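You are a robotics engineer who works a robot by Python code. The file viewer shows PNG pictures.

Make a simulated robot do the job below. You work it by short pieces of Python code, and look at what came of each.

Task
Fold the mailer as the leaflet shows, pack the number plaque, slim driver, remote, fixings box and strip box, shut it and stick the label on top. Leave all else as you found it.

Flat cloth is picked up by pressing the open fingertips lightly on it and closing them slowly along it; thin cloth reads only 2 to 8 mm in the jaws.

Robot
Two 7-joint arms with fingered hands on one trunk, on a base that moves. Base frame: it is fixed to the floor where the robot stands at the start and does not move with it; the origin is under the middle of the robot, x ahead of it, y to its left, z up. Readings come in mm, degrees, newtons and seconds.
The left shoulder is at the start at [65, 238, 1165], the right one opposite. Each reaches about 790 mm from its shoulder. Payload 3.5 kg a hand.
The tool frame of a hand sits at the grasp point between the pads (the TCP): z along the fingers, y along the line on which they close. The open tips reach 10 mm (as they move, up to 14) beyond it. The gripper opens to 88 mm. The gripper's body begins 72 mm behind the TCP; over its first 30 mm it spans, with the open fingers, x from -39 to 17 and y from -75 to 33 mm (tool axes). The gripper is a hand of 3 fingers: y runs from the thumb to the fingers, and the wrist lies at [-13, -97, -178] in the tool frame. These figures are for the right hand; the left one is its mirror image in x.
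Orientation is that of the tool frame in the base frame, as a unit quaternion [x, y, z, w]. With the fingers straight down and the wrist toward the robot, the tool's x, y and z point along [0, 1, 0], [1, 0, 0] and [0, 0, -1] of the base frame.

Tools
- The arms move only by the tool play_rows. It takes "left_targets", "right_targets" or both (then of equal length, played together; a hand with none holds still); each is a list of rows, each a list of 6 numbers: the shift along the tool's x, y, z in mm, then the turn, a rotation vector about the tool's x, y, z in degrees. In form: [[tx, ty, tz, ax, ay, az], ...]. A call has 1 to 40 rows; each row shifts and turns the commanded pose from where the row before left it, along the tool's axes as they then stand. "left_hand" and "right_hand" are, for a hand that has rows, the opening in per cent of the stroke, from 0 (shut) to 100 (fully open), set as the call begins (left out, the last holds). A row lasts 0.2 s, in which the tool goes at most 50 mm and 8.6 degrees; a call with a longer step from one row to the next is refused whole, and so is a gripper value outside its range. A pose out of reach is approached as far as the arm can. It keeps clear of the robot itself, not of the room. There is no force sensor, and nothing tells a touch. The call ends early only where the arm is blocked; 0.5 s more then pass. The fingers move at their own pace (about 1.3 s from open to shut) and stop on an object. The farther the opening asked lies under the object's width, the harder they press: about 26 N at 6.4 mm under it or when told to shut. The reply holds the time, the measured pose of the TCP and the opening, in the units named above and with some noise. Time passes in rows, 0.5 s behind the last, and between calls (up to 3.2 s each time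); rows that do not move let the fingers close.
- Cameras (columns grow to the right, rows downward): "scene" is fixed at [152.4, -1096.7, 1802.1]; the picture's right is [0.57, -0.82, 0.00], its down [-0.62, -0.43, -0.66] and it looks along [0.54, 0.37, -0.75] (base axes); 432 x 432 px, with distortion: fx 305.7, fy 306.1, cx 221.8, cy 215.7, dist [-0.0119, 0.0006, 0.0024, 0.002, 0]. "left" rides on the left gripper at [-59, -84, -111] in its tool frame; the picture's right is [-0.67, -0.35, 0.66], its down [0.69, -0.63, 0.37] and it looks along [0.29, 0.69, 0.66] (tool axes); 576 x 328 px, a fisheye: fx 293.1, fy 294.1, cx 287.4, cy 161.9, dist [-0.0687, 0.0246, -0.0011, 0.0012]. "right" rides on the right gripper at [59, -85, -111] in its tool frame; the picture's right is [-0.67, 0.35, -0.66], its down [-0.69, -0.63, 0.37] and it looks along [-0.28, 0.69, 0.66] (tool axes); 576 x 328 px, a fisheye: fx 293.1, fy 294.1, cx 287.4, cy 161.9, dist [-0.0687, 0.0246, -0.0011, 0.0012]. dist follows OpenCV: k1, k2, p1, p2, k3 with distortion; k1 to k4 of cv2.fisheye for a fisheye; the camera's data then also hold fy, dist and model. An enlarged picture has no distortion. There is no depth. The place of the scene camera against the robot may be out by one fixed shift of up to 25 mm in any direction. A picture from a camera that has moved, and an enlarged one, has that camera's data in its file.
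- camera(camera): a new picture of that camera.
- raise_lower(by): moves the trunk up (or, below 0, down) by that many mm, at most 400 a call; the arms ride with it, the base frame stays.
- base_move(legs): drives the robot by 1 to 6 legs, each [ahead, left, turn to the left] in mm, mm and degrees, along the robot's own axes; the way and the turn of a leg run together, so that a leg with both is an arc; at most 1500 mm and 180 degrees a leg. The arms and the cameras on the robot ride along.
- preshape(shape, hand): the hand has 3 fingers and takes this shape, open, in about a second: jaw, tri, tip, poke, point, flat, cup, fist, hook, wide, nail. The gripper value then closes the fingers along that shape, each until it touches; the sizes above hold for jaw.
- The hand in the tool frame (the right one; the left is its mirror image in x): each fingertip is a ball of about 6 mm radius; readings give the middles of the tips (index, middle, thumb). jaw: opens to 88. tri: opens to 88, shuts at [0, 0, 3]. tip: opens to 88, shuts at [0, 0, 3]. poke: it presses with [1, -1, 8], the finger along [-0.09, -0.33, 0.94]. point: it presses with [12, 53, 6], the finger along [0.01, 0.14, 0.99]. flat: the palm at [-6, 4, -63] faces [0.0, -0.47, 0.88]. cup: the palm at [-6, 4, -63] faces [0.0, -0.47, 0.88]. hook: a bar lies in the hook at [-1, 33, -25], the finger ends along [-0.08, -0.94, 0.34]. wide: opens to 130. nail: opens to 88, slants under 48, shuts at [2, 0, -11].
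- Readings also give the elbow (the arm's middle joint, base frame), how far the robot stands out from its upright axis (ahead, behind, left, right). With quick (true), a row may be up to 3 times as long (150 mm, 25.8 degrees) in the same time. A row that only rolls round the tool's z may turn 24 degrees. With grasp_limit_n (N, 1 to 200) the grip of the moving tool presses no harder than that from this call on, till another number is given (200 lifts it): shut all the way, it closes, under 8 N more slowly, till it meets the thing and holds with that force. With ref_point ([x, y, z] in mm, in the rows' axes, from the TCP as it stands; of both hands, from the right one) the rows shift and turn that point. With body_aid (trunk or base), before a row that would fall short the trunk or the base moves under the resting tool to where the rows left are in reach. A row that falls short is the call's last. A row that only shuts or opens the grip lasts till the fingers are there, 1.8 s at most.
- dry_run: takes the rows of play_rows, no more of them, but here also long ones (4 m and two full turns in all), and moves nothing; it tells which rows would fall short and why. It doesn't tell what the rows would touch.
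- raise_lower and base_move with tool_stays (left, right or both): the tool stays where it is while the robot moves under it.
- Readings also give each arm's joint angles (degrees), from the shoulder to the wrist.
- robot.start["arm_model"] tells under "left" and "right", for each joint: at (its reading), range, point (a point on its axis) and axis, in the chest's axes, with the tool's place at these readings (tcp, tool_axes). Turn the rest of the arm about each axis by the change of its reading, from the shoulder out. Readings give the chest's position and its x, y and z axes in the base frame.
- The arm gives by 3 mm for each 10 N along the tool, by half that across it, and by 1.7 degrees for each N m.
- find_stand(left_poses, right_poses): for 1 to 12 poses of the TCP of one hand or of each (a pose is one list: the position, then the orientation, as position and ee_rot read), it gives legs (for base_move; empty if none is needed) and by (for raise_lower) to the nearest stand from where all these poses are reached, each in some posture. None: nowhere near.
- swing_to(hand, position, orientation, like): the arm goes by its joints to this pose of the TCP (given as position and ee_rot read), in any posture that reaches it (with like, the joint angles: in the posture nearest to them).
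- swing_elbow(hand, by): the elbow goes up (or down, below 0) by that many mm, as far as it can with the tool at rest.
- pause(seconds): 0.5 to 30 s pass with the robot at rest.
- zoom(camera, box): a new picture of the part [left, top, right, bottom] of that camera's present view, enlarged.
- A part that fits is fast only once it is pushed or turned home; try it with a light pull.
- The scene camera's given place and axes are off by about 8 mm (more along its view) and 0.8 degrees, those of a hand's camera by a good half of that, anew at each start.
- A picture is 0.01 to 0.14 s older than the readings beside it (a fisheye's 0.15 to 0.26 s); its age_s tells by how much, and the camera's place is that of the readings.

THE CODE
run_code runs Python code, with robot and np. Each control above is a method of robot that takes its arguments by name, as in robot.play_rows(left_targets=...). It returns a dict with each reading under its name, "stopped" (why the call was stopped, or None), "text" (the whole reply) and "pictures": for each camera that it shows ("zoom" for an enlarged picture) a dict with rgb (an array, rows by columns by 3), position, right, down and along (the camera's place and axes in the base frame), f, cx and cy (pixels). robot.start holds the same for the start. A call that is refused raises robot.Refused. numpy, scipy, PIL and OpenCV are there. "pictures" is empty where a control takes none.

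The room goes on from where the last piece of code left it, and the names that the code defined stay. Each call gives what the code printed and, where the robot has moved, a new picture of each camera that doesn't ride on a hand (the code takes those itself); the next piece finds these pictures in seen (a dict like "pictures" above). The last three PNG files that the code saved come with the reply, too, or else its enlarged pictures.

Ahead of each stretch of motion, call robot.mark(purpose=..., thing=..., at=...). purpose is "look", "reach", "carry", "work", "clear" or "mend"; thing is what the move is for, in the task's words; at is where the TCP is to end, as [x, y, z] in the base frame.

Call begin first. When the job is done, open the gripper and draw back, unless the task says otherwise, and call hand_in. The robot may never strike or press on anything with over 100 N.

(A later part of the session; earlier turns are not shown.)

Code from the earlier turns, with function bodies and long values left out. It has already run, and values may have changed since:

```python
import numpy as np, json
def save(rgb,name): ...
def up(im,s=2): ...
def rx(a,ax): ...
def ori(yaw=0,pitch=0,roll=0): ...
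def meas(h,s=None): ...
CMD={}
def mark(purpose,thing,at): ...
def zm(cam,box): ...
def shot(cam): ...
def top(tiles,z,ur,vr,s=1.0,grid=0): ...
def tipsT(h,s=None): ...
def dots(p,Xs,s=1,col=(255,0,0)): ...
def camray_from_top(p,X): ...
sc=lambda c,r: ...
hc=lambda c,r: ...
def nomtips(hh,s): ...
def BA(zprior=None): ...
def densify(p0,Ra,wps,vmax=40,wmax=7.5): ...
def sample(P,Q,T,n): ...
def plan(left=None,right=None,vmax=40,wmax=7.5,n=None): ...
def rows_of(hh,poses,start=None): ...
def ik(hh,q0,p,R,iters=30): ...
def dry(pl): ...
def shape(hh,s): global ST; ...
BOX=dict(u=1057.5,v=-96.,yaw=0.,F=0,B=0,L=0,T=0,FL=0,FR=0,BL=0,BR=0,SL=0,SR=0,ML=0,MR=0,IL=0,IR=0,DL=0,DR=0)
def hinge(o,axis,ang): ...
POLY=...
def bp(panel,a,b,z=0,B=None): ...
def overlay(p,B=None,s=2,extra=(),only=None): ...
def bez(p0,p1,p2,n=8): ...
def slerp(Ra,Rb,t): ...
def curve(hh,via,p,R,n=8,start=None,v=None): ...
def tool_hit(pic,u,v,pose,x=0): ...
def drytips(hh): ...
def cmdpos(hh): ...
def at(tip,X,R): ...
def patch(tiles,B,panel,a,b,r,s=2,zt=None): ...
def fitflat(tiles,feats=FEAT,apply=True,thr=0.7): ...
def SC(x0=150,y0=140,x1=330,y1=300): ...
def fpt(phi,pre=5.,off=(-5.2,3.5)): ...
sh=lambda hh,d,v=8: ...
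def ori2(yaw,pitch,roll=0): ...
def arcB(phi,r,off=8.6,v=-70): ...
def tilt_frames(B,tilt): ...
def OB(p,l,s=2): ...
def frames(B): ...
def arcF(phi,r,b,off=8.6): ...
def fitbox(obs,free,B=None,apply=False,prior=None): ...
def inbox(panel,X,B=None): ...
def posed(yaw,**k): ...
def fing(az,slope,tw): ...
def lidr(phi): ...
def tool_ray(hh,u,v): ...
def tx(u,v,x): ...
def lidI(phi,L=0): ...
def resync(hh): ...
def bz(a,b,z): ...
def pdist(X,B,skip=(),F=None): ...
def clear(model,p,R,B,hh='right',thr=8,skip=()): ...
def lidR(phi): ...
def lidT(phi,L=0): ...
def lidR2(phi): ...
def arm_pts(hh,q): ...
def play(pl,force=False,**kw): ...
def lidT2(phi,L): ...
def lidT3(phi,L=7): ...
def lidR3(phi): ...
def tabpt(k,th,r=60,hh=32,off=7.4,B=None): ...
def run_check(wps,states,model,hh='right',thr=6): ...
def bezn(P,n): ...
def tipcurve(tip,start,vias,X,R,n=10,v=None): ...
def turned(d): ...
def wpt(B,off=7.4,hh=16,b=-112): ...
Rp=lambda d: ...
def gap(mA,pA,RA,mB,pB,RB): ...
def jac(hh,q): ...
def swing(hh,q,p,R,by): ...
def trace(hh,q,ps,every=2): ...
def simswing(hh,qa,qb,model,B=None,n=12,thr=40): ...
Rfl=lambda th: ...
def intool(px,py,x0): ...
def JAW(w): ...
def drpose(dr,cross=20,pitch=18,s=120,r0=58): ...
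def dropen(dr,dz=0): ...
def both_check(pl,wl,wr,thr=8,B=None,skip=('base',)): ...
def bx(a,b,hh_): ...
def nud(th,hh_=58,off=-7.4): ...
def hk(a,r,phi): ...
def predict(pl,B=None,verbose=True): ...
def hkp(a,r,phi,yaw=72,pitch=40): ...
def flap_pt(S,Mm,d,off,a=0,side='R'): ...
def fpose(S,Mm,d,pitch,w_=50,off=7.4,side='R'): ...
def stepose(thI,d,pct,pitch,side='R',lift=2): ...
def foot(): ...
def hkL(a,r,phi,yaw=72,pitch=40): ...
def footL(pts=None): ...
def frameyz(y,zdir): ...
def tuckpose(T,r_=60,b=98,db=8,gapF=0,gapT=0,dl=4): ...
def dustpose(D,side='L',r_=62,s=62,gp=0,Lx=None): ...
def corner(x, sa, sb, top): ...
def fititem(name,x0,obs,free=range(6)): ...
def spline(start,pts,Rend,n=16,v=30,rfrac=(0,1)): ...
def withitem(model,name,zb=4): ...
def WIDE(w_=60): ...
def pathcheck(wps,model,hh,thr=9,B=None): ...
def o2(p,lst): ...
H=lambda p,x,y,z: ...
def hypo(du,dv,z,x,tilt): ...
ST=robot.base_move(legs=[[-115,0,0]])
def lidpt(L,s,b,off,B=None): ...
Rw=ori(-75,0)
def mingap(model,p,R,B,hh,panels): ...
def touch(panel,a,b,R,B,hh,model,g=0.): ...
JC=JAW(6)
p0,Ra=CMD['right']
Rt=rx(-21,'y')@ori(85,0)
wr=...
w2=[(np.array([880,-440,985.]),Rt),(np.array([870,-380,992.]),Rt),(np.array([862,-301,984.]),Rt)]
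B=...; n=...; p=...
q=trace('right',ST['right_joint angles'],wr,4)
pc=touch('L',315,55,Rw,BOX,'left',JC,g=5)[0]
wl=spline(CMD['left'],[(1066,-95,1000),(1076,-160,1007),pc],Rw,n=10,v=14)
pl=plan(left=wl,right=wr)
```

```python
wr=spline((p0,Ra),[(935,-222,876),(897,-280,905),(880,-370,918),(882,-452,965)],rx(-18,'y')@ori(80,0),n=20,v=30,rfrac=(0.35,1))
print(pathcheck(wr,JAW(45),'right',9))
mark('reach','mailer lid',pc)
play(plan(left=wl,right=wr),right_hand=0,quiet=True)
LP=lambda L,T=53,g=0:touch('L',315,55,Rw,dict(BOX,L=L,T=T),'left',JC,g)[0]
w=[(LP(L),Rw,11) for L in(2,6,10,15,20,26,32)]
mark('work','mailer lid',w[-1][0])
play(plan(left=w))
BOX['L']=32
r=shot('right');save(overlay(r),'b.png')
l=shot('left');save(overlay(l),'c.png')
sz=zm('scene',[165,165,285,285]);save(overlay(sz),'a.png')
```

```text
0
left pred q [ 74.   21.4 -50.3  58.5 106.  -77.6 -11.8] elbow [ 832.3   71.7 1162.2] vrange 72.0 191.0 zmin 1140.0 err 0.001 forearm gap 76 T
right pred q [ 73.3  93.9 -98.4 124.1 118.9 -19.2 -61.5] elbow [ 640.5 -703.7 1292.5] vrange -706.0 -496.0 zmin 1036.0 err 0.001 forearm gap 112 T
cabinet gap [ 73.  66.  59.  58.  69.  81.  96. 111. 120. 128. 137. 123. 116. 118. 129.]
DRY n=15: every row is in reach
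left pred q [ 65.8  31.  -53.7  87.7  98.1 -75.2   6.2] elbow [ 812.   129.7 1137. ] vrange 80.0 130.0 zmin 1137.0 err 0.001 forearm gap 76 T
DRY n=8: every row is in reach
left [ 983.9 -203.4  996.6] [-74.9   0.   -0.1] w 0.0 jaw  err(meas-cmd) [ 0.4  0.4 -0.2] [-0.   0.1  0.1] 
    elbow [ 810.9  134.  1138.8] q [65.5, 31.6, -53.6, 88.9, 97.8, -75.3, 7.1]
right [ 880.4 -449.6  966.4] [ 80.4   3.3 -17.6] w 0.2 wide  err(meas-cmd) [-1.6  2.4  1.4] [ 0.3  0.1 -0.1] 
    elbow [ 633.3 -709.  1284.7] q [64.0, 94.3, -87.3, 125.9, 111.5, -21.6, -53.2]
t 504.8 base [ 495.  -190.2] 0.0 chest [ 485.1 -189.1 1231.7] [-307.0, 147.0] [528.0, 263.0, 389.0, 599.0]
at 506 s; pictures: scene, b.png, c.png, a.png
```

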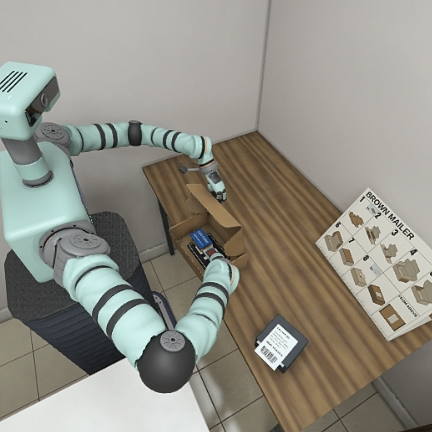

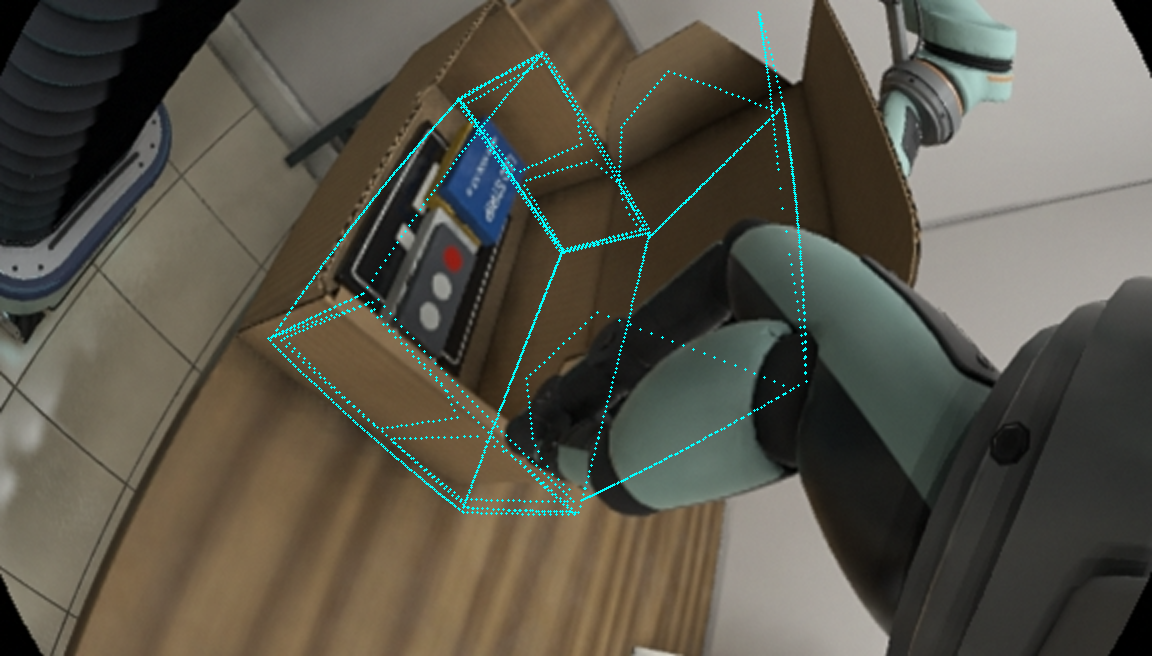

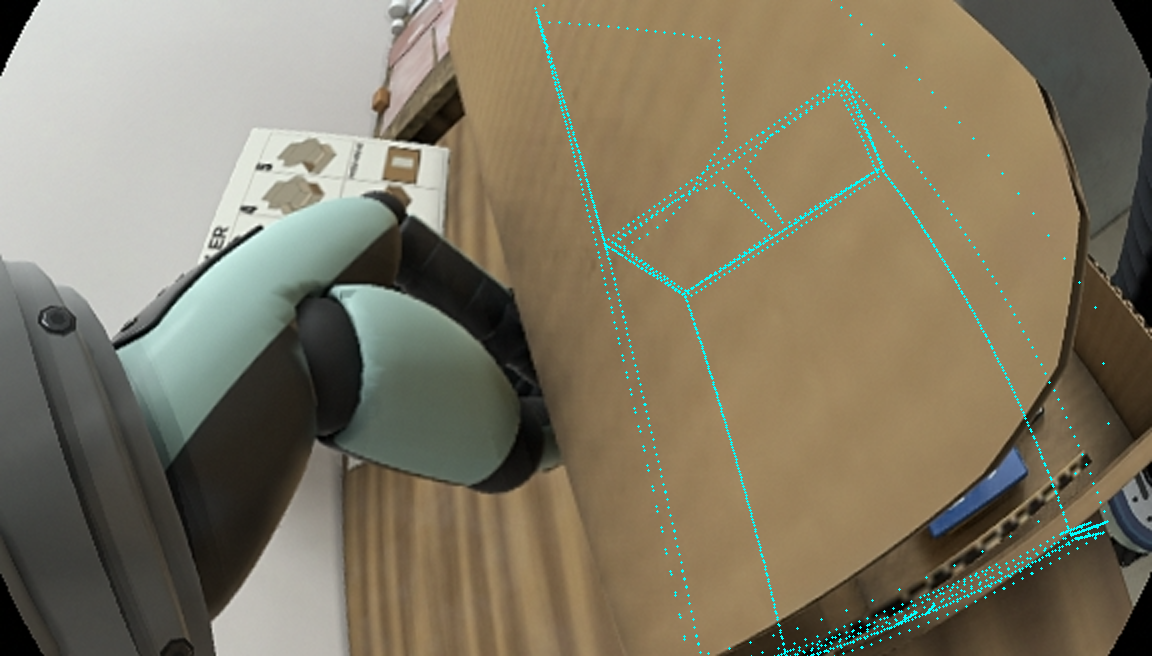

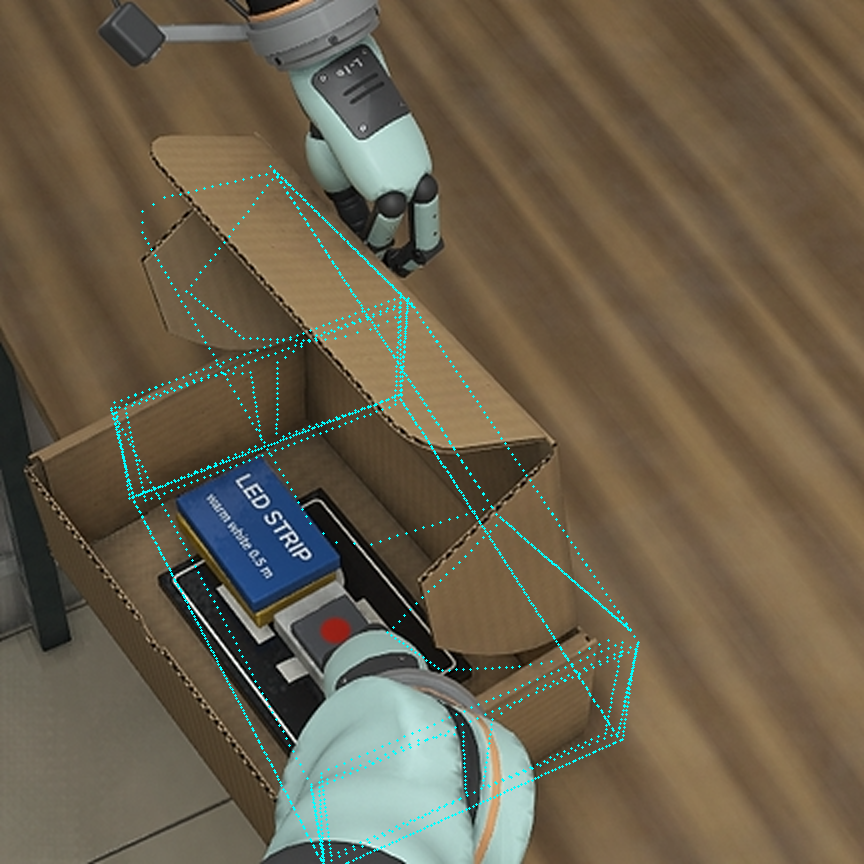

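```python
obs=OB(sz,[(25,466,'F',-174.5,130.5),(556,442,'L',345,-122.5),(258,134,'L',345,122.5),(142,260,'DL',310.5,201),(417,583,'DR',310.5,-201),(588,722,'base',86.5,-134)])
obs+=OB(r,[(327,290,'F',-174.5,-130.5),(240,330,'base',-87.5,-134.5),(803,84,'L',345,122.5),(697,20,'DL',310.5,201)])
BOX['L']=12
fitbox(obs,['u','v','yaw','L','DL','DR'],apply=True)
save(overlay(r),'b.png');save(overlay(l),'c.png');save(overlay(sz),'a.png')
```

```text
{'u': 914.3, 'v': -256.4, 'yaw': 7.8, 'L': 14.2, 'DL': 89.1, 'DR': 91.9} res [1.2 3.6 4.3 0.9 2.  4.5 0.2 5.2 2.1 5.9]
at 506 s; pictures: b.png, c.png, a.png
```

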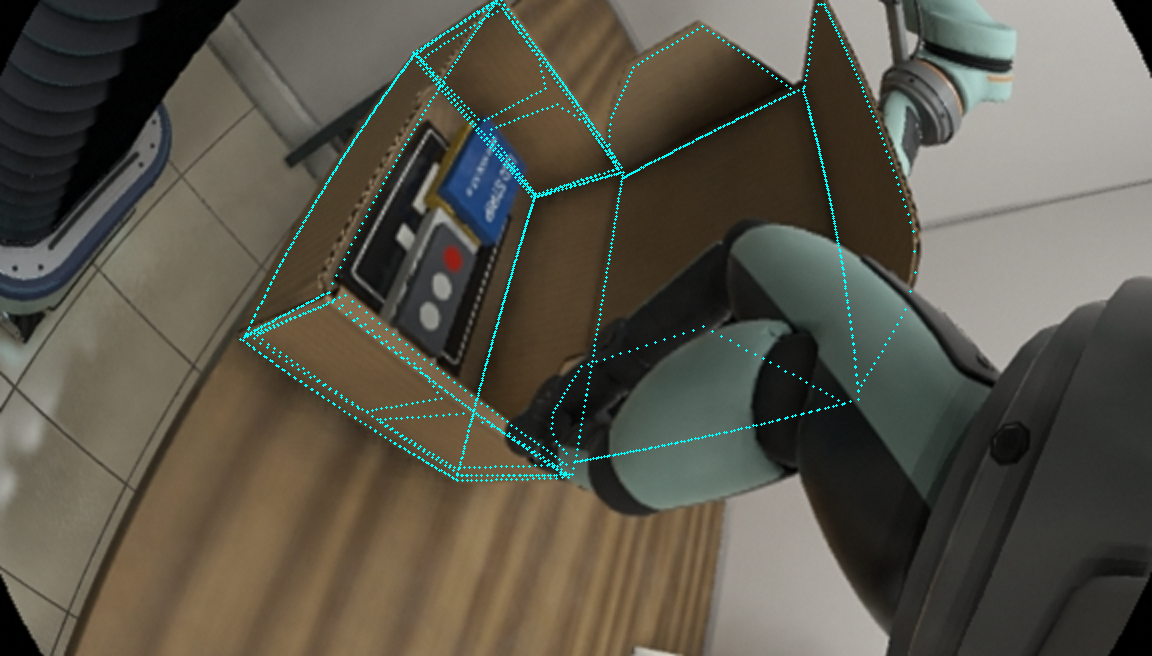

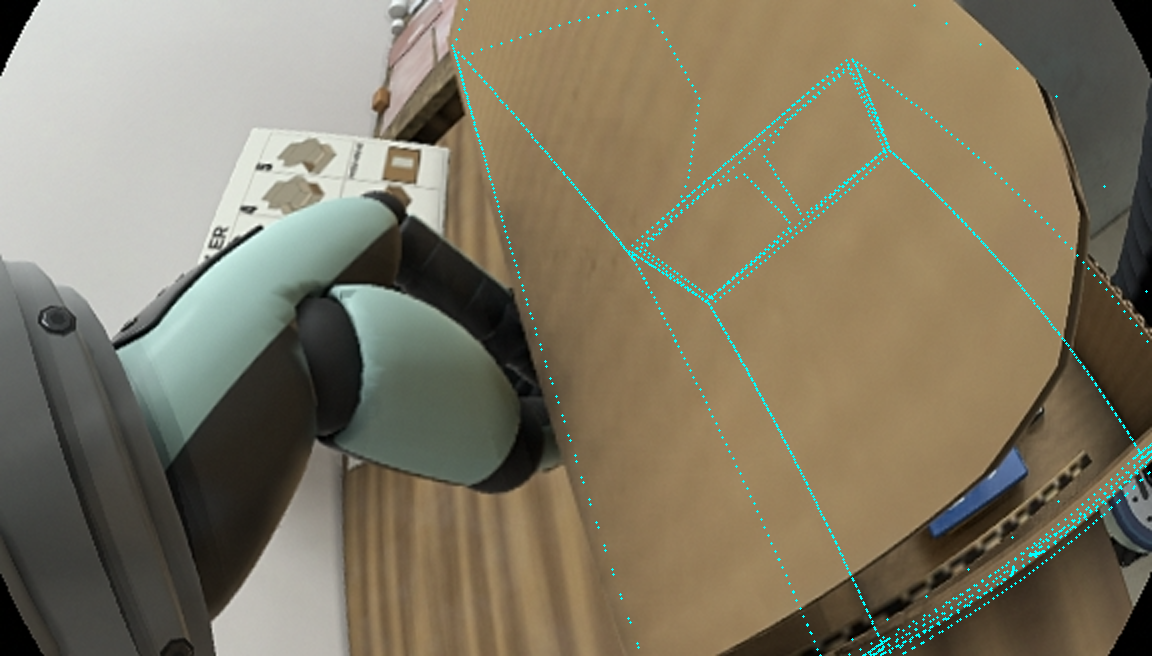

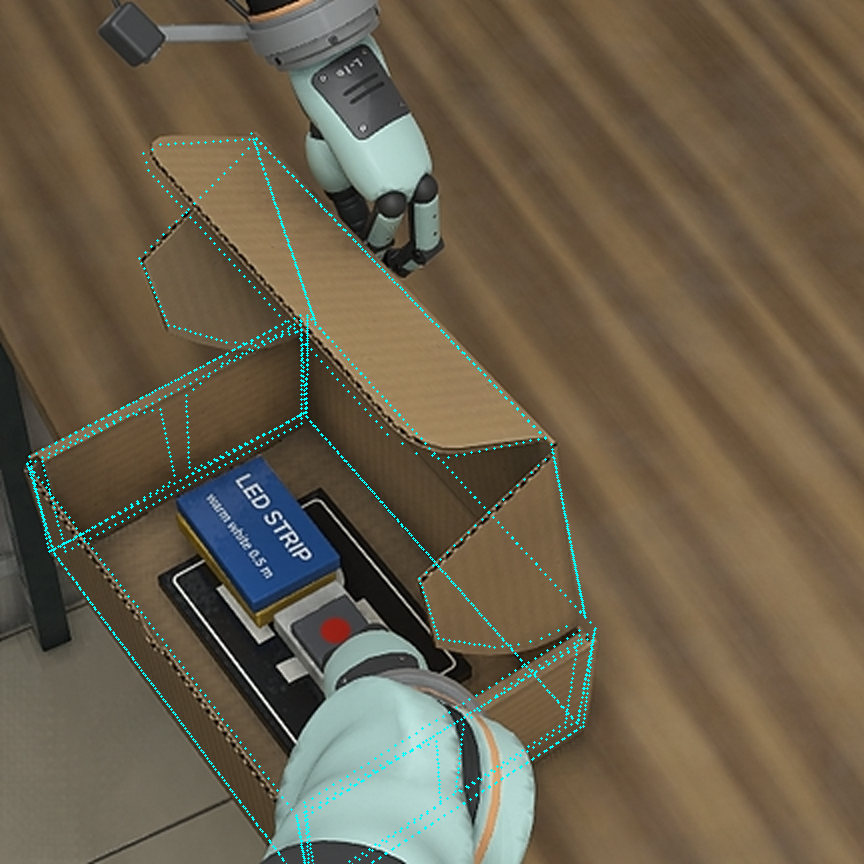

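```python
save(zm('right',[270,20,370,120])['rgb'],'b.png')
save(zm('left',[380,180,576,328])['rgb'],'c.png')
a1=zm('scene',[185,195,220,230])['rgb'];a2=zm('scene',[220,235,256,271])['rgb']
save(up(np.hstack([a1,a2]),2),'a.png')
```

```text
at 508 s; pictures: b.png, c.png, a.png
```

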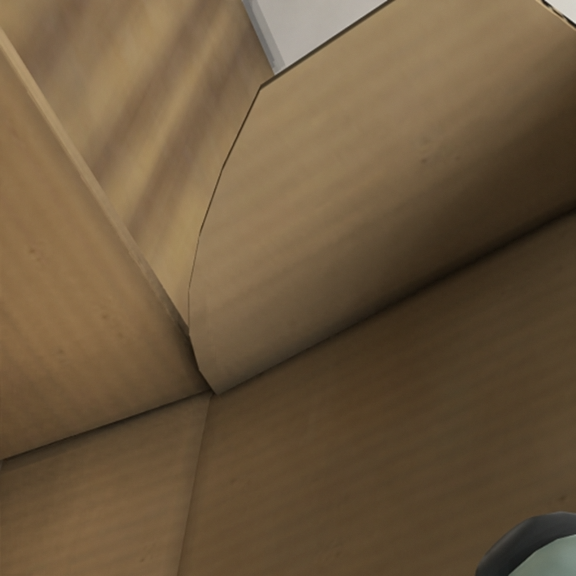

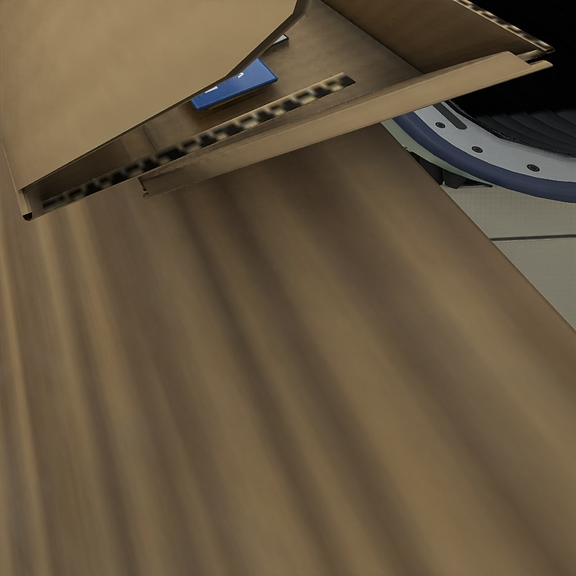

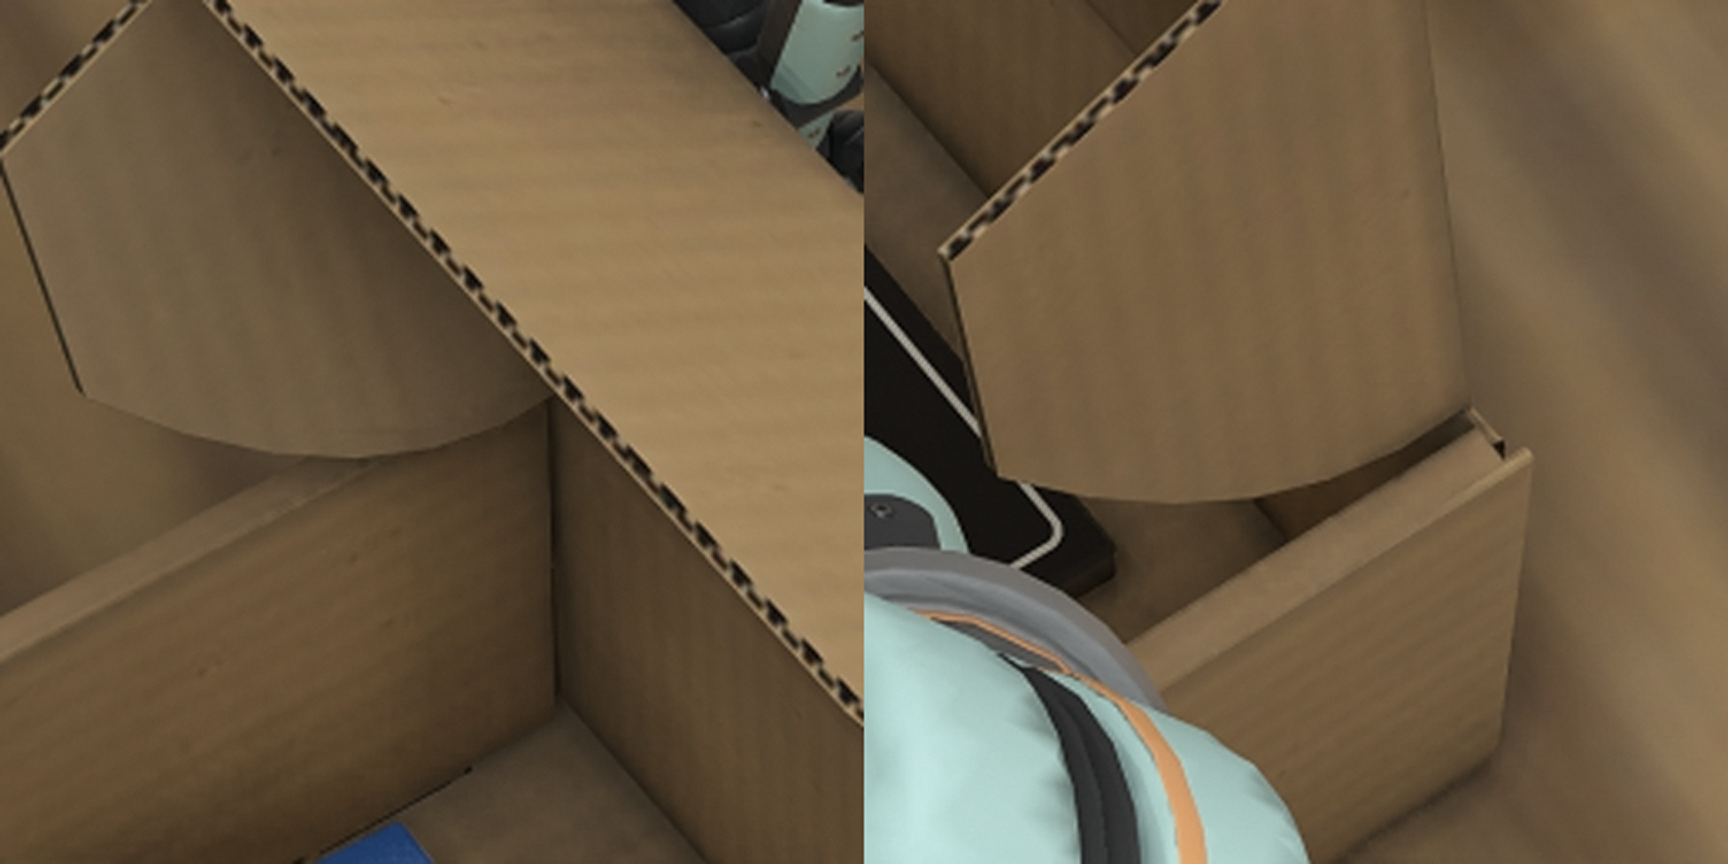

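```python
BOX['u']=914;BOX['yaw']=7.8
JO=JAW(50)
def ballgap(model,n,p,R,B,panel,hh='right'):
    t,r_=model[n];X=p+R@(np.array(t,float)*([1,1,1] if hh=='right' else [-1,1,1]));return -inbox(panel,X,B)[2]-r_-1.3
Rp=rx(-27,'y')@ori(94,0)
B1=dict(BOX,u=947,v=-255,yaw=0,L=32)
p1=np.array([845,-240,818.]);
for _ in range(3): p1[0]+=ballgap(JO,'M',p1,Rp,B1,'F')
print(p1,[round(ballgap(JO,n,p1,Rp,B1,'F'),1) for n in('M','T','Md','Td','Mp')])
ps_=np.array([790,-243,822.])
print([round(ballgap(JO,n,ps_,Rp,BOX,'F'),1) for n in('M','T','Md','Td','Mp')])
wr=spline(CMD['right'],[(840,-440,915),(803,-360,862),(790,-280,830),ps_],Rp,n=16,v=28,rfrac=(0,0.7))
print(pathcheck(wr,JO,'right',9))
for L in(32,40,45,50,55): print(L,clear(JO,p1,Rp,dict(B1,L=L),'right',25))
q=trace('right',ST['right_joint angles'],wr+[(p1,Rp)],3)
pl=plan(right=wr+[(p1,Rp,10)]);predict(pl);dry(pl)
```

```text
[ 845. -240.  818.] [np.float64(-0.0), np.float64(1.2), np.float64(4.4), np.float64(7.2), np.float64(9.9)]
[np.float64(12.0), np.float64(26.9), np.float64(15.8), np.float64(32.7), np.float64(21.2)]
[ 808. -380.  872.] M-F 7-
1
32 I-F 13-, M-F -0-, T-F 1-, Id-F 19-, Md-F 4-, Mp-F 10-, Mm-F 20-, Td-F 7-, Tp-F 19-, Tm-F 24-
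40 I-F 13-, M-F -0-, T-F 1-, Id-F 19-, Md-F 4-, Mp-F 10-, Mm-F 20-, Td-F 7-, Tp-F 19-, Tm-F 24-
45 flange-T 19+, wrist-T 12-, I-F 13-, M-F -0-, T-F 1-, Id-F 19-, Md-F 4-, Mp-F 10-, Mm-F 20-, Td-F 7-, Tp-F 19-, Tm-F 24-
50 flange-T 0+, wrist-T 4-, I-F 13-, M-F -0-, T-F 1-, Id-F 19-, Md-F 4-, Mp-F 10-, Mm-F 20-, Td-F 7-, Tp-F 19-, Tm-F 24-
55 flange-T -15+, wrist-T 4-, I-F 13-, M-F -0-, T-F 1-, Id-F 19-, Md-F 4-, Mp-F 10-, Mm-F 20-, Td-F 7-, Tp-F 19-, Tm-F 24-
r 0 [ 869. -451.  950.] el [ 632. -710. 1275.] wr [ 809. -548. 1117.] [ 62.  94. -88. 126. 109. -19. -56.] 0.0
r 3 [ 837. -438.  911.] el [ 636. -711. 1257.] wr [ 776. -534. 1078.] [ 57.  91. -93. 129.  77. -12. -38.] 0.0
r 6 [ 814. -397.  881.] el [ 637. -709. 1199.] wr [ 753. -494. 1048.] [ 40.  83. -78. 132.  47. -22. -12.] 0.0
r 9 [ 800. -347.  856.] el [ 647. -691. 1138.] wr [ 737. -443. 1023.] [ 33.  71. -74. 132.  37. -34.  -5.] 0.0
r 12 [ 791. -296.  835.] el [ 657. -659. 1084.] wr [ 727. -392. 1002.] [ 31.  59. -73. 129.  33. -44.  -1.] 0.0
r 15 [ 790. -243.  822.] el [ 671. -616. 1041.] wr [ 727. -339.  989.] [ 31.  47. -74. 125.  32. -52.   2.] 0.0
r 16 [ 845. -240.  818.] el [ 707. -603. 1058.] wr [ 782. -336.  985.] [ 39.  46. -75. 116.  39. -45.  -2.] 0.0
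right pred q [ 39.7  46.3 -75.7 115.8  38.2 -44.9  -1.4] elbow [ 709.6 -603.3 1061.2] vrange -711.0 -603.0 zmin 1046.0 err 0.001 forearm gap 103 F
cabinet gap [103.  77.  54.  42.  43.  56.  61.  51.  41.  33.  27.  29.  33.  38.  43.  49.  55.]
DRY n=17: every row is in reach
at 508 s; pictures: scene
```

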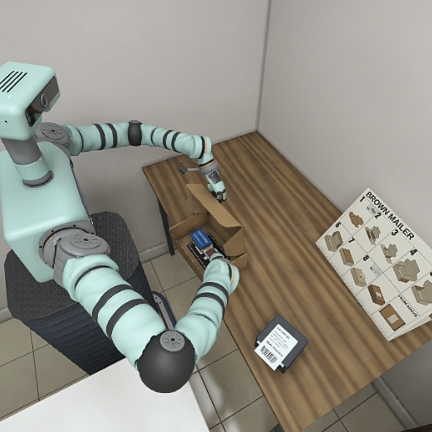

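```python
print('left now',inbox('L',CMD['left'][0])-[175,0,0],mingap(JC,*CMD['left'],BOX,'left',('L','T')))
Rp=rx(-29,'y')@ori(94,0)
ps_=np.array([793,-243,838.])
wr=spline(CMD['right'],[(836,-445,925),(797,-365,875),(789,-285,846),ps_],Rp,n=16,v=28,rfrac=(0,0.7))
print(pathcheck(wr,JO,'right',9))
WL=[];WR=[];BS=[]
for t in np.linspace(0,1,9):
    B=dict(BOX,u=914+33*t,v=-256.4+1.4*t,yaw=max(0,7.8*(1-t/0.5)),L=14.5+27.5*t)
    p=np.array([800,-243,838.])
    for _ in range(3): p[0]+=min(ballgap(JO,n,p,Rp,B,'F') for n in('M','T'))
    pL,n=touch('L',175+132-14*t,42+10*t,Rw,B,'left',JC)
    WL.append((pL,Rw,20,1.3));WR.append((p,Rp,20,1.3));BS.append(B);print(round(t,2),p,pL,n,clear(JO,p,Rp,B,'right',18,skip=('F','base','FL','FR')))
pl=plan(right=wr+[WR[0][:2]+(8,)]);predict(pl);dry(pl)
```

```text
left now [128.4  42.7 -10. ] (np.float64(-1.9380848075607446), 'I', 'L')
[ 793. -243.  838.] M-F 8-
1
0.0 [ 801.3 -243.   838. ] [ 984.1 -204.4 1000.6] I 
0.12 [ 808. -243.  838.] [ 982.3 -206.2  997.8] I 
0.25 [ 814.6 -243.   838. ] [ 980.8 -207.5  994.5] I 
0.38 [ 821.1 -243.   838. ] [ 979.5 -208.3  990.8] I 
0.5 [ 827.4 -243.   838. ] [ 978.6 -208.7  986.8] I 
0.62 [ 831.5 -243.   838. ] [ 976.6 -207.3  982.5] I 
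0.75 [ 835.7 -243.   838. ] [ 974.9 -205.8  977.8] I 
0.88 [ 839.8 -243.   838. ] [ 973.7 -204.4  972.9] I 
1.0 [ 843.9 -243.   838. ] [ 972.7 -203.   967.8] I 
right pred q [ 33.8  48.5 -74.4 126.6  31.2 -53.1   4.6] elbow [ 682.8 -617.6 1051.9] vrange -714.0 -618.0 zmin 1049.0 err 0.001 forearm gap 138 F
cabinet gap [101.  74.  49.  36.  39.  53.  63.  54.  45.  37.  33.  37.]
DRY n=12: every row is in reach
at 508 s; pictures: scene
```

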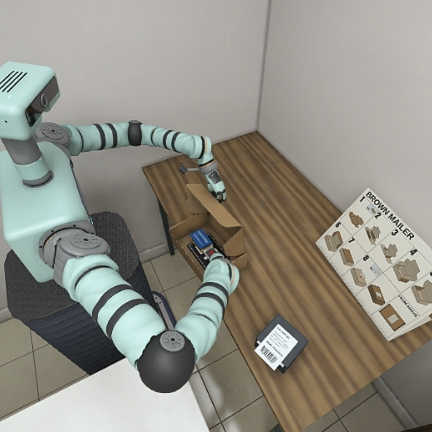

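```python
WL=[]
for t,B in zip(np.linspace(0,1,9),BS):
    pL,n=touch('L',175+128-12*t,43+9*t,Rw,B,'left',JC,g=-1.5*(1-t));WL.append((pL,Rw,20,1.3))
mark('mend','mailer',WR[-1][0])
play(plan(right=wr+[WR[0][:2]+(8,)]),right_hand=67,quiet=True)
play(plan(left=WL[1:6],right=WR[1:6]))
BOX.update(BS[5])
def look3(box=(165,165,285,285)):
    global r,l,sz
    r=shot('right');save(overlay(r),'b.png')
    l=shot('left');save(overlay(l),'c.png')
    sz=zm('scene',list(box));save(overlay(sz),'a.png')
look3()
```

```text
right pred q [ 33.8  48.5 -74.4 126.6  31.2 -53.1   4.6] elbow [ 682.8 -617.6 1051.9] vrange -714.0 -618.0 zmin 1049.0 err 0.001 forearm gap 138 F
cabinet gap [101.  74.  49.  36.  39.  53.  63.  54.  45.  37.  33.  37.]
DRY n=12: every row is in reach
left pred q [ 64.6  30.6 -55.6  88.3  95.8 -72.7   6.2] elbow [ 810.   130.5 1129.7] vrange 129.0 131.0 zmin 1130.0 err 0.0 forearm gap 75 T
right pred q [ 38.3  48.5 -74.8 122.2  34.9 -49.1   2.4] elbow [ 702.2 -613.  1064.3] vrange -617.0 -613.0 zmin 1055.0 err 0.001 forearm gap 123 DR
cabinet gap [40. 43. 45. 48. 50. 53. 55.]
DRY n=7: every row is in reach
left [ 978.2 -206.2  981.2] [-74.9   0.   -0.2] w 0.0 jaw  err(meas-cmd) [0.8 0.7 1.4] [-0.1  0.2  0.1] 
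    elbow [ 809.2  133.4 1127.1] q [64.6, 31.3, -55.5, 89.2, 95.9, -72.8, 6.8]
right [ 828.8 -238.9  838.4] [ 94.   -2.1 -28.7] w 87.0 wide  err(meas-cmd) [-2.8  4.1  0.4] [-0.2  0.2  0.5] 
    elbow [ 701.2 -613.2 1061.1] q [38.1, 47.8, -74.8, 123.0, 35.0, -50.8, 2.8]
t 512.6 base [ 495.  -190.2] 0.0 chest [ 485.  -188.1 1232.6] [-307.0, 147.0] [523.0, 263.0, 388.0, 486.0]
at 513 s; pictures: scene, b.png, c.png, a.png
```

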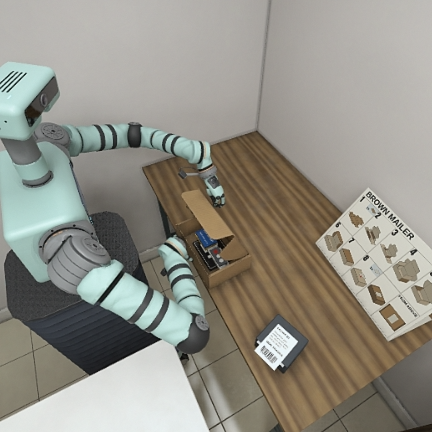

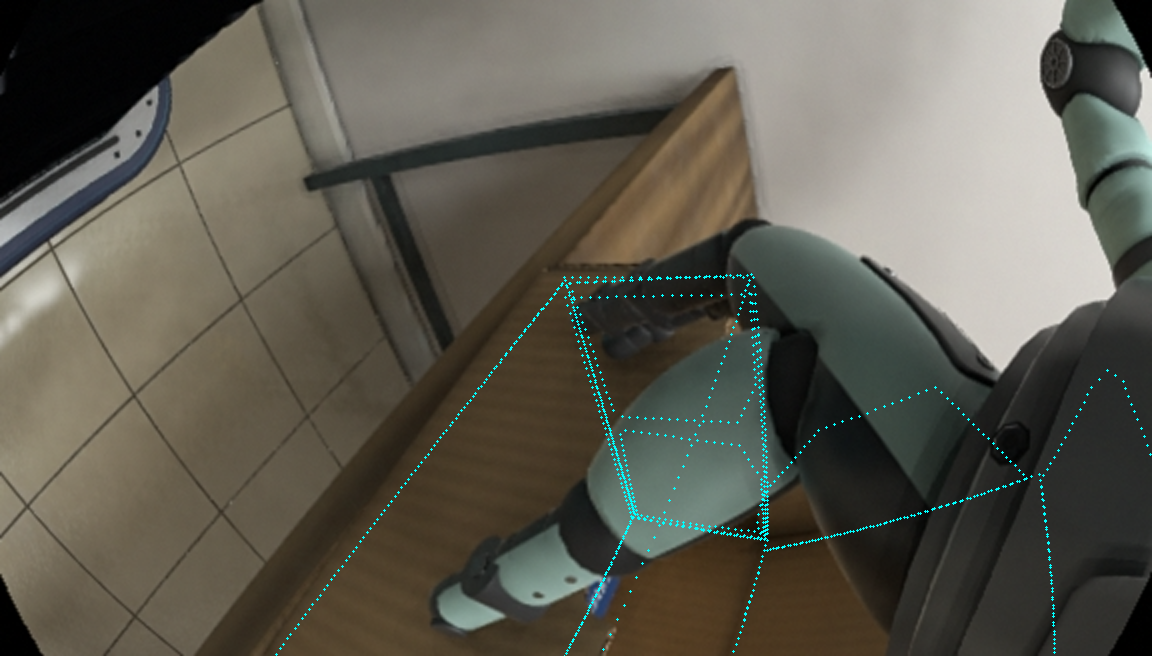

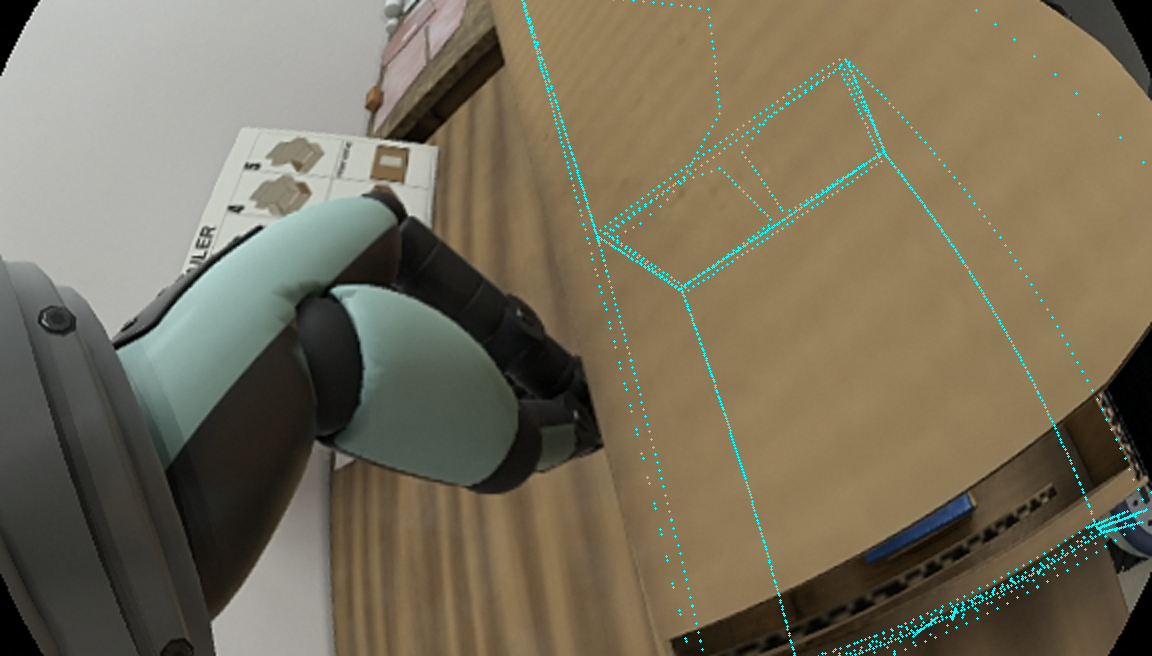

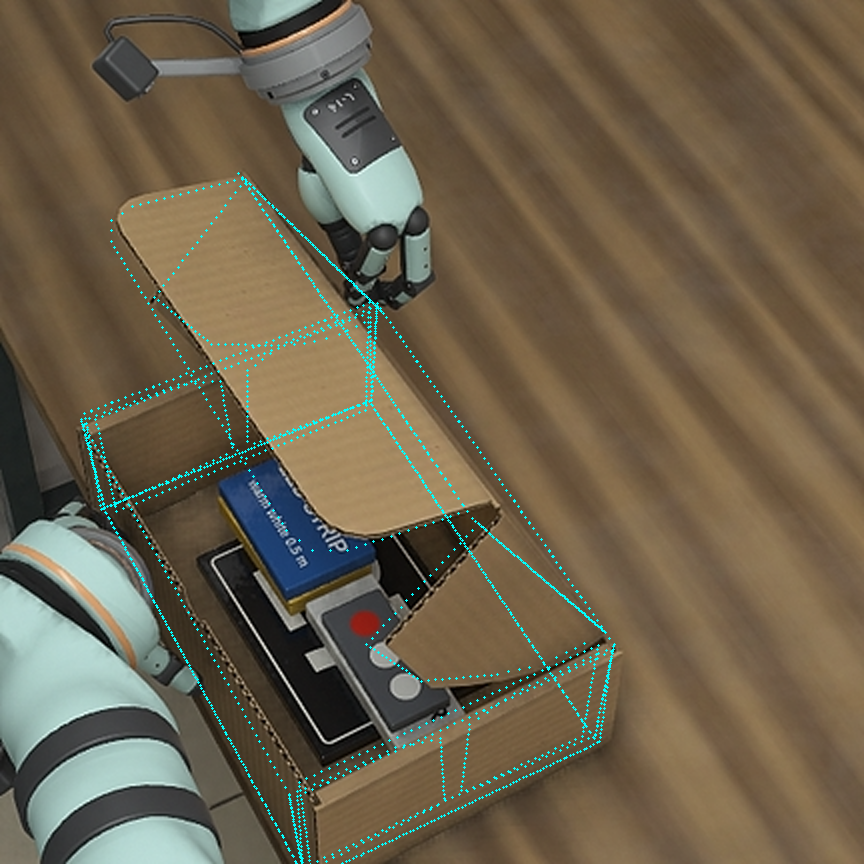

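```python
Rp2=rx(-29,'y')@ori(92.5,0)
play(plan(left=WL[6:],right=[(w[0]+[3,0,0],Rp2,20,1.3) for w in WR[6:]]))
BOX.update(BS[-1]);BOX['v']=-260
look3()
```

```text
left pred q [ 62.8  30.7 -56.   88.4  94.4 -71.5   5.1] elbow [ 804.5  133.7 1122.1] vrange 131.0 134.0 zmin 1122.0 err 0.0 forearm gap 94 T
right pred q [ 39.2  48.1 -74.  119.6  35.8 -47.1   1.8] elbow [ 705.6 -610.2 1066.9] vrange -612.0 -610.0 zmin 1064.0 err 0.0 forearm gap 64 T
cabinet gap [54. 55. 57. 59.]
DRY n=4: every row is in reach
left [ 974.9 -203.3  966.2] [-74.9   0.   -0.1] w 0.0 jaw  err(meas-cmd) [ 0.9 -0.3 -0. ] [-0.   0.1  0.1] 
    elbow [ 804.2  135.9 1122.3] q [62.9, 31.4, -55.8, 89.6, 94.4, -71.7, 6.0]
right [ 843.7 -241.1  838.1] [ 92.7  -1.  -29. ] w 86.7 wide  err(meas-cmd) [-3.3  1.9  0.1] [0.2 0.  0.5] 
    elbow [ 709.4 -610.2 1064. ] q [38.8, 47.6, -73.9, 120.7, 35.5, -48.7, 2.5]
t 514.4 base [ 495.  -190.2] 0.0 chest [ 485.2 -188.3 1232.6] [-307.0, 147.0] [519.0, 263.0, 392.0, 485.0]
at 515 s; pictures: scene, b.png, c.png, a.png
```

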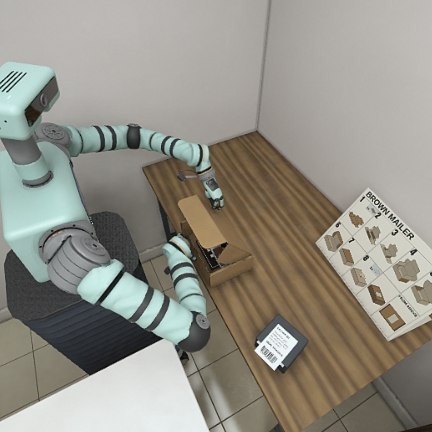

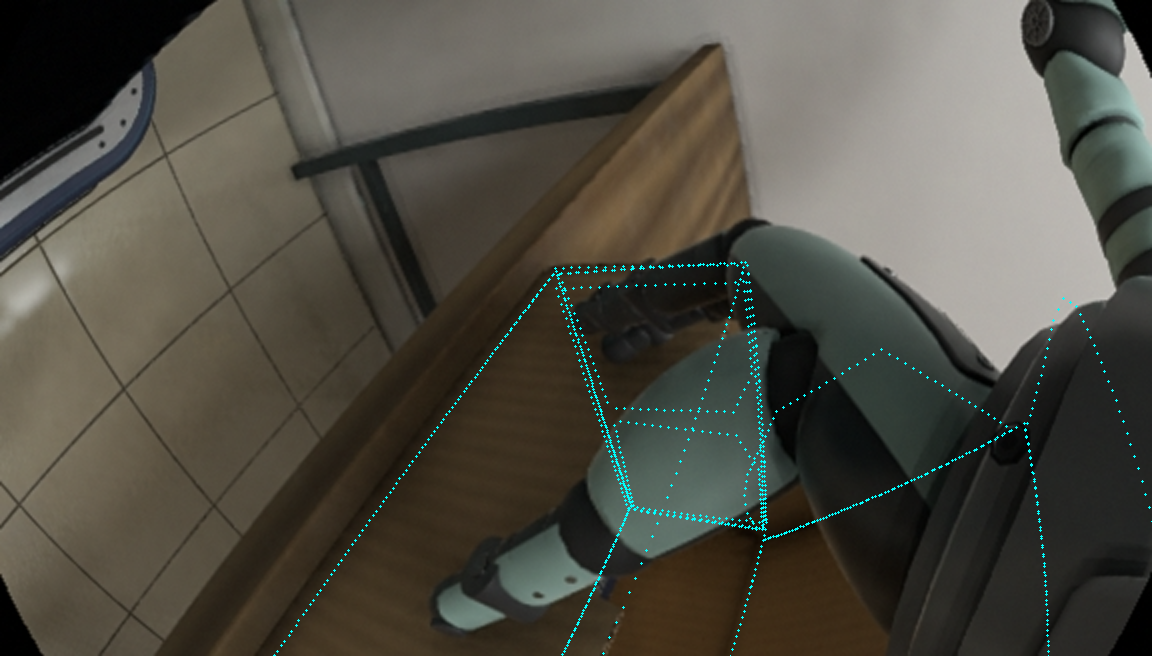

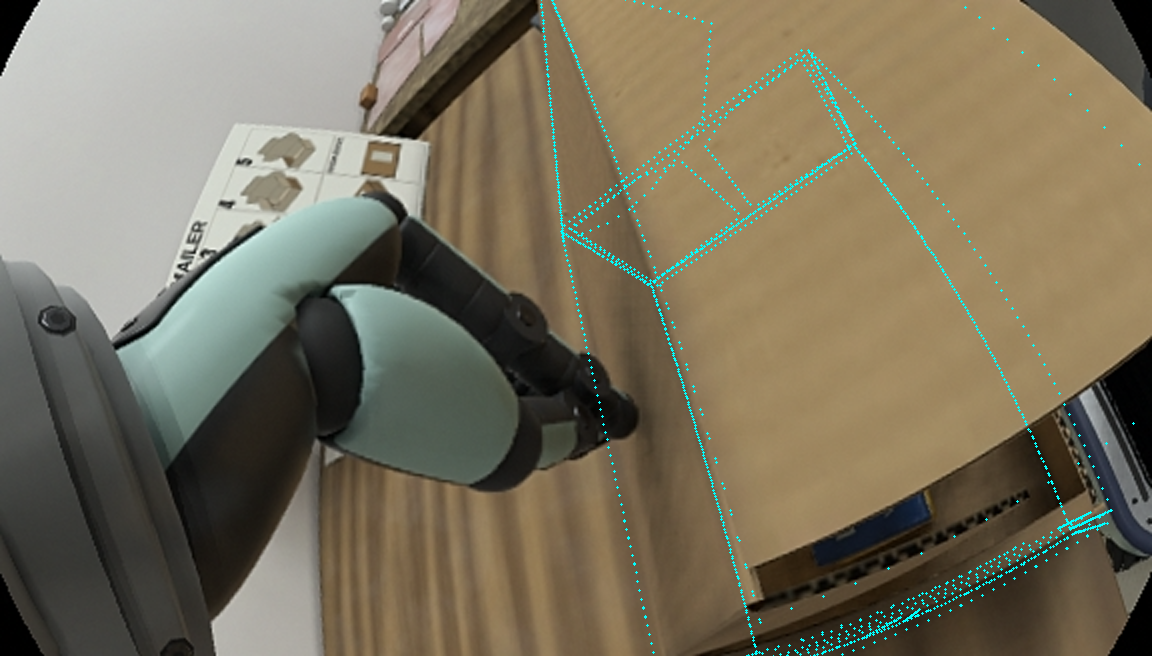

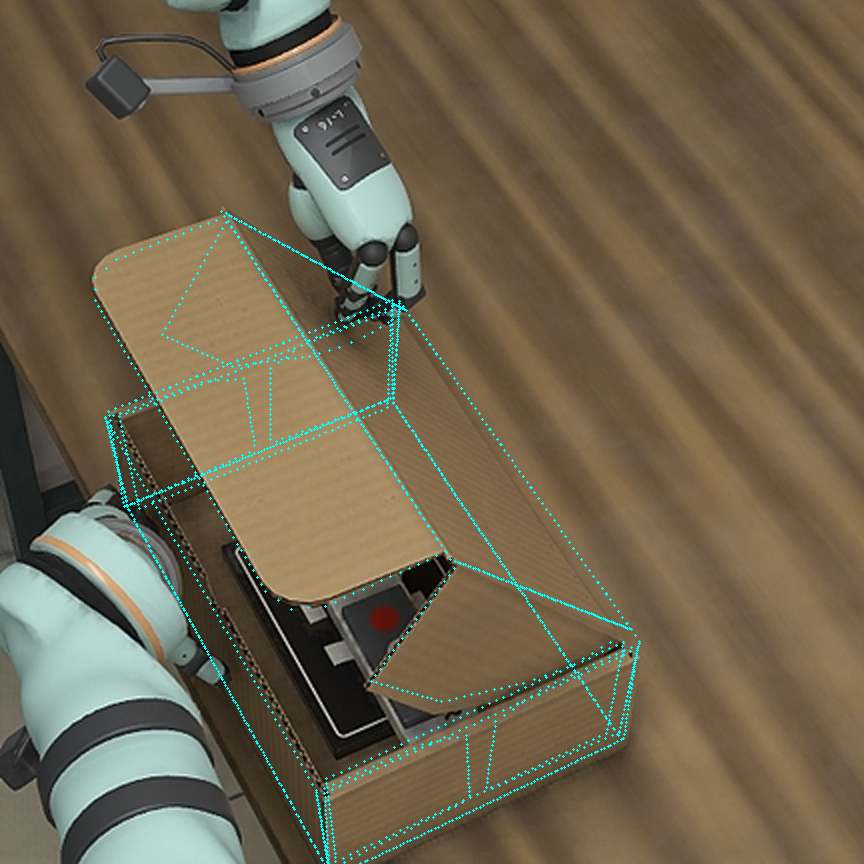

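```python
obs=OB(sz,[(105,413,'F',-174.5,130.5),(316,786,'F',-174.5,-130.5),(455,562,'L',345,-122.5),(224,212,'L',345,122.5),(368,687,'DR',310.5,-201),(625,742,'base',86.5,-134),(300,603,'T',405,-118)])
obs+=OB(l,[(752,608,'L',345,122.5)])+OB(r,[(556,271,'base',-87.5,134.5)])
fitbox(obs,['u','v','yaw','L','T','DR','B'],apply=True,prior={'B':(87,1),'T':(53,3)})
print('left now',inbox('L',CMD['left'][0])-[175,0,0],mingap(JC,*meas('left'),BOX,'left',('L','T')),[round(ballgap(JO,n,*meas('right'),BOX,'F'),1) for n in('M','T')])
def RTk(tl): return rx(BOX['yaw'],'z')@rx(-tl,'y')@ori(93,0)
SEQ=[(BOX['L'],53,64,12,116),(44,63,63,13,116),(47,75,61,15,116),(50,87,59,17,116),(53,99,57,19,116),(56,111,55,21,116),(60,112,54,21,117),(64,112,53,21,118),(68,110,51,21,119)]
WL=[];WR=[];BS=[]
for L,T,dt,tl,s_ in SEQ:
    B=dict(BOX,L=L,T=T);R_=RTk(tl);p,n=touch('T',345+dt,5,R_,B,'right',JO);pL,nl=touch('L',175+s_,55,Rw,B,'left',JC)
    WL.append((pL,Rw,9));WR.append((p,R_,9));BS.append(B)
    print(round(L),T,p,n,pL,'tip',inbox('base',bp('T',425,0,0,B)).round(),clear(JO,p,R_,B,'right',7),'gap %.0f %s %s'%gap(JC,pL,Rw,JO,p,R_))
p0,Ra=CMD['right']
wr=spline((p0,Ra),[(818,-243,858),(806,-245,910),(812,-250,975),(835,-254,1020),WR[0][0]+[-3,0,8]],RTk(12),n=18,v=24,rfrac=(0.05,0.6))
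print(pathcheck(wr,JO,'right',12))
q=trace('right',ST['right_joint angles'],wr,3);trace('right',q,WR,2)
```

```text
{'u': 948.2, 'v': -261.3, 'yaw': -0.5, 'L': 41.3, 'T': 48.9, 'DR': 92.1, 'B': 88.1} res [2.3 3.1 3.2 0.6 0.4 0.7 9.  5.2 1.6]
left now [115.9  58.6 -12.2] (np.float64(1.5078762066124909), 'I', 'L') [np.float64(1.4), np.float64(3.1)]
41 53 [ 865.3 -255.5 1008.6] I [ 973.2 -206.6  965.8] tip [-98.   0. 216.] I-T -0-, M-T 2-, T-T 1- gap 53 cam2 Mp
44 63 [ 860.1 -255.5  988.8] M [ 968.7 -206.5  962.6] tip [-102.    0.  194.] I-T 1-, M-T -0-, T-T 0- gap 62 cam2 Mp
47 75 [ 858.5 -255.5  968.5] M [ 963.9 -206.5  958.8] tip [-100.    0.  168.] I-T 4-, M-T 0-, T-T 1- gap 73 cam2 Mp
50 87 [ 860.3 -255.5  949.8] M [ 959.3 -206.4  954.8] tip [-94.   0. 145.] M-T 0-, T-T 2- gap 73 Tm Mp
53 99 [ 865.  -255.5  933.1] M [ 954.9 -206.4  950.5] tip [-83.  -0. 126.] M-T 0-, T-T 2- gap 69 I M
56 111 [ 872.  -255.6  919.1] M [ 950.7 -206.3  946. ] tip [-69.  -0. 111.] M-T -0-, T-T 3- gap 61 I M
60 112 [ 869.9 -255.6  908. ] M [ 944.6 -206.3  940.2] tip [-69.   0.  99.] M-T -0-, T-T 3-, Md-T 6- gap 58 T Md
64 112 [ 867.7 -255.6  897.2] M [ 939.  -206.2  933.9] tip [-69.   0.  88.] M-T 0-, T-T 3-, Md-T 5- gap 56 T Md
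68 110 [ 864.4 -255.5  887.9] M [ 933.7 -206.2  927.1] tip [-71.   0.  77.] M-T -0-, T-T 3-, Md-T 5- gap 55 T Md
[ 834. -243.  844.] M-F 11-
[ 828. -253. 1016.] M-T 12-
[ 836. -254. 1020.] M-T 10-, T-T 11-
[ 848. -255. 1019.] I-T 8-, M-T 8-, T-T 7-
[ 862. -256. 1017.] I-T 3-, M-T 6-, T-T 5-
5
r 0 [ 834. -243.  844.] el [ 700. -614. 1065.] wr [ 763. -339. 1008.] [ 38.  49. -74. 123.  35. -50.   3.] 0.0
r 3 [ 812. -243.  872.] el [ 710. -620. 1083.] wr [ 757. -339. 1042.] [ 41.  51. -73. 129.  44. -55.   7.] 0.0
r 6 [ 806. -245.  912.] el [ 729. -625. 1115.] wr [ 766. -341. 1086.] [ 48.  54. -72. 133.  57. -58.  10.] 0.0
r 9 [ 809. -248.  951.] el [ 747. -628. 1154.] wr [ 784. -344. 1128.] [ 56.  57. -71. 135.  71. -58.  11.] 0.0
r 12 [ 816. -251.  990.] el [ 755. -631. 1187.] wr [ 795. -347. 1168.] [ 62.  61. -69. 136.  82. -59.  10.] 0.0
r 15 [ 836. -254. 1020.] el [ 759. -631. 1212.] wr [ 816. -350. 1198.] [ 67.  62. -67. 133.  91. -59.   6.] 0.0
r 17 [ 862. -256. 1017.] el [ 763. -627. 1211.] wr [ 842. -352. 1194.] [ 68.  61. -67. 128.  94. -58.  -0.] 0.0
r 0 [ 865. -256. 1009.] el [ 763. -626. 1205.] wr [ 845. -351. 1186.] [ 67.  61. -67. 127.  94. -57.  -1.] 0.0
r 2 [ 858. -255.  969.] el [ 755. -627. 1175.] wr [ 829. -351. 1145.] [ 60.  59. -69. 128.  81. -55.   0.] 0.0
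r 4 [ 865. -256.  933.] el [ 746. -625. 1147.] wr [ 823. -351. 1107.] [ 55.  56. -70. 125.  70. -53.  -1.] 0.0
r 6 [ 870. -256.  908.] el [ 739. -622. 1128.] wr [ 822. -351. 1080.] [ 51.  55. -71. 123.  64. -51.  -3.] 0.0
r 8 [ 864. -256.  888.] el [ 733. -621. 1114.] wr [ 816. -351. 1060.] [ 48.  53. -71. 121.  60. -49.  -3.] 0.0
at 515 s; pictures: none, as the robot has not moved
```

```python
wr=spline((p0,Ra),[(818,-243,858),(804,-245,910),(808,-250,980),(832,-254,1028),WR[0][0]+[-3,0,15]],RTk(12),n=18,v=24,rfrac=(0.05,0.6))
mark('reach','mailer tuck flap',wr[-1][0])
play(plan(right=wr[:7]),quiet=True)
look3()
```

```text
right pred q [ 48.1  54.4 -71.8 134.3  57.2 -59.   11.1] elbow [ 729.5 -625.4 1116.3] vrange -625.0 -616.0 zmin 1067.0 err 0.0 forearm gap 62 T
cabinet gap [ 58.  74.  94. 119.]
DRY n=4: every row is in reach
at 517 s; pictures: scene, b.png, c.png, a.png
```

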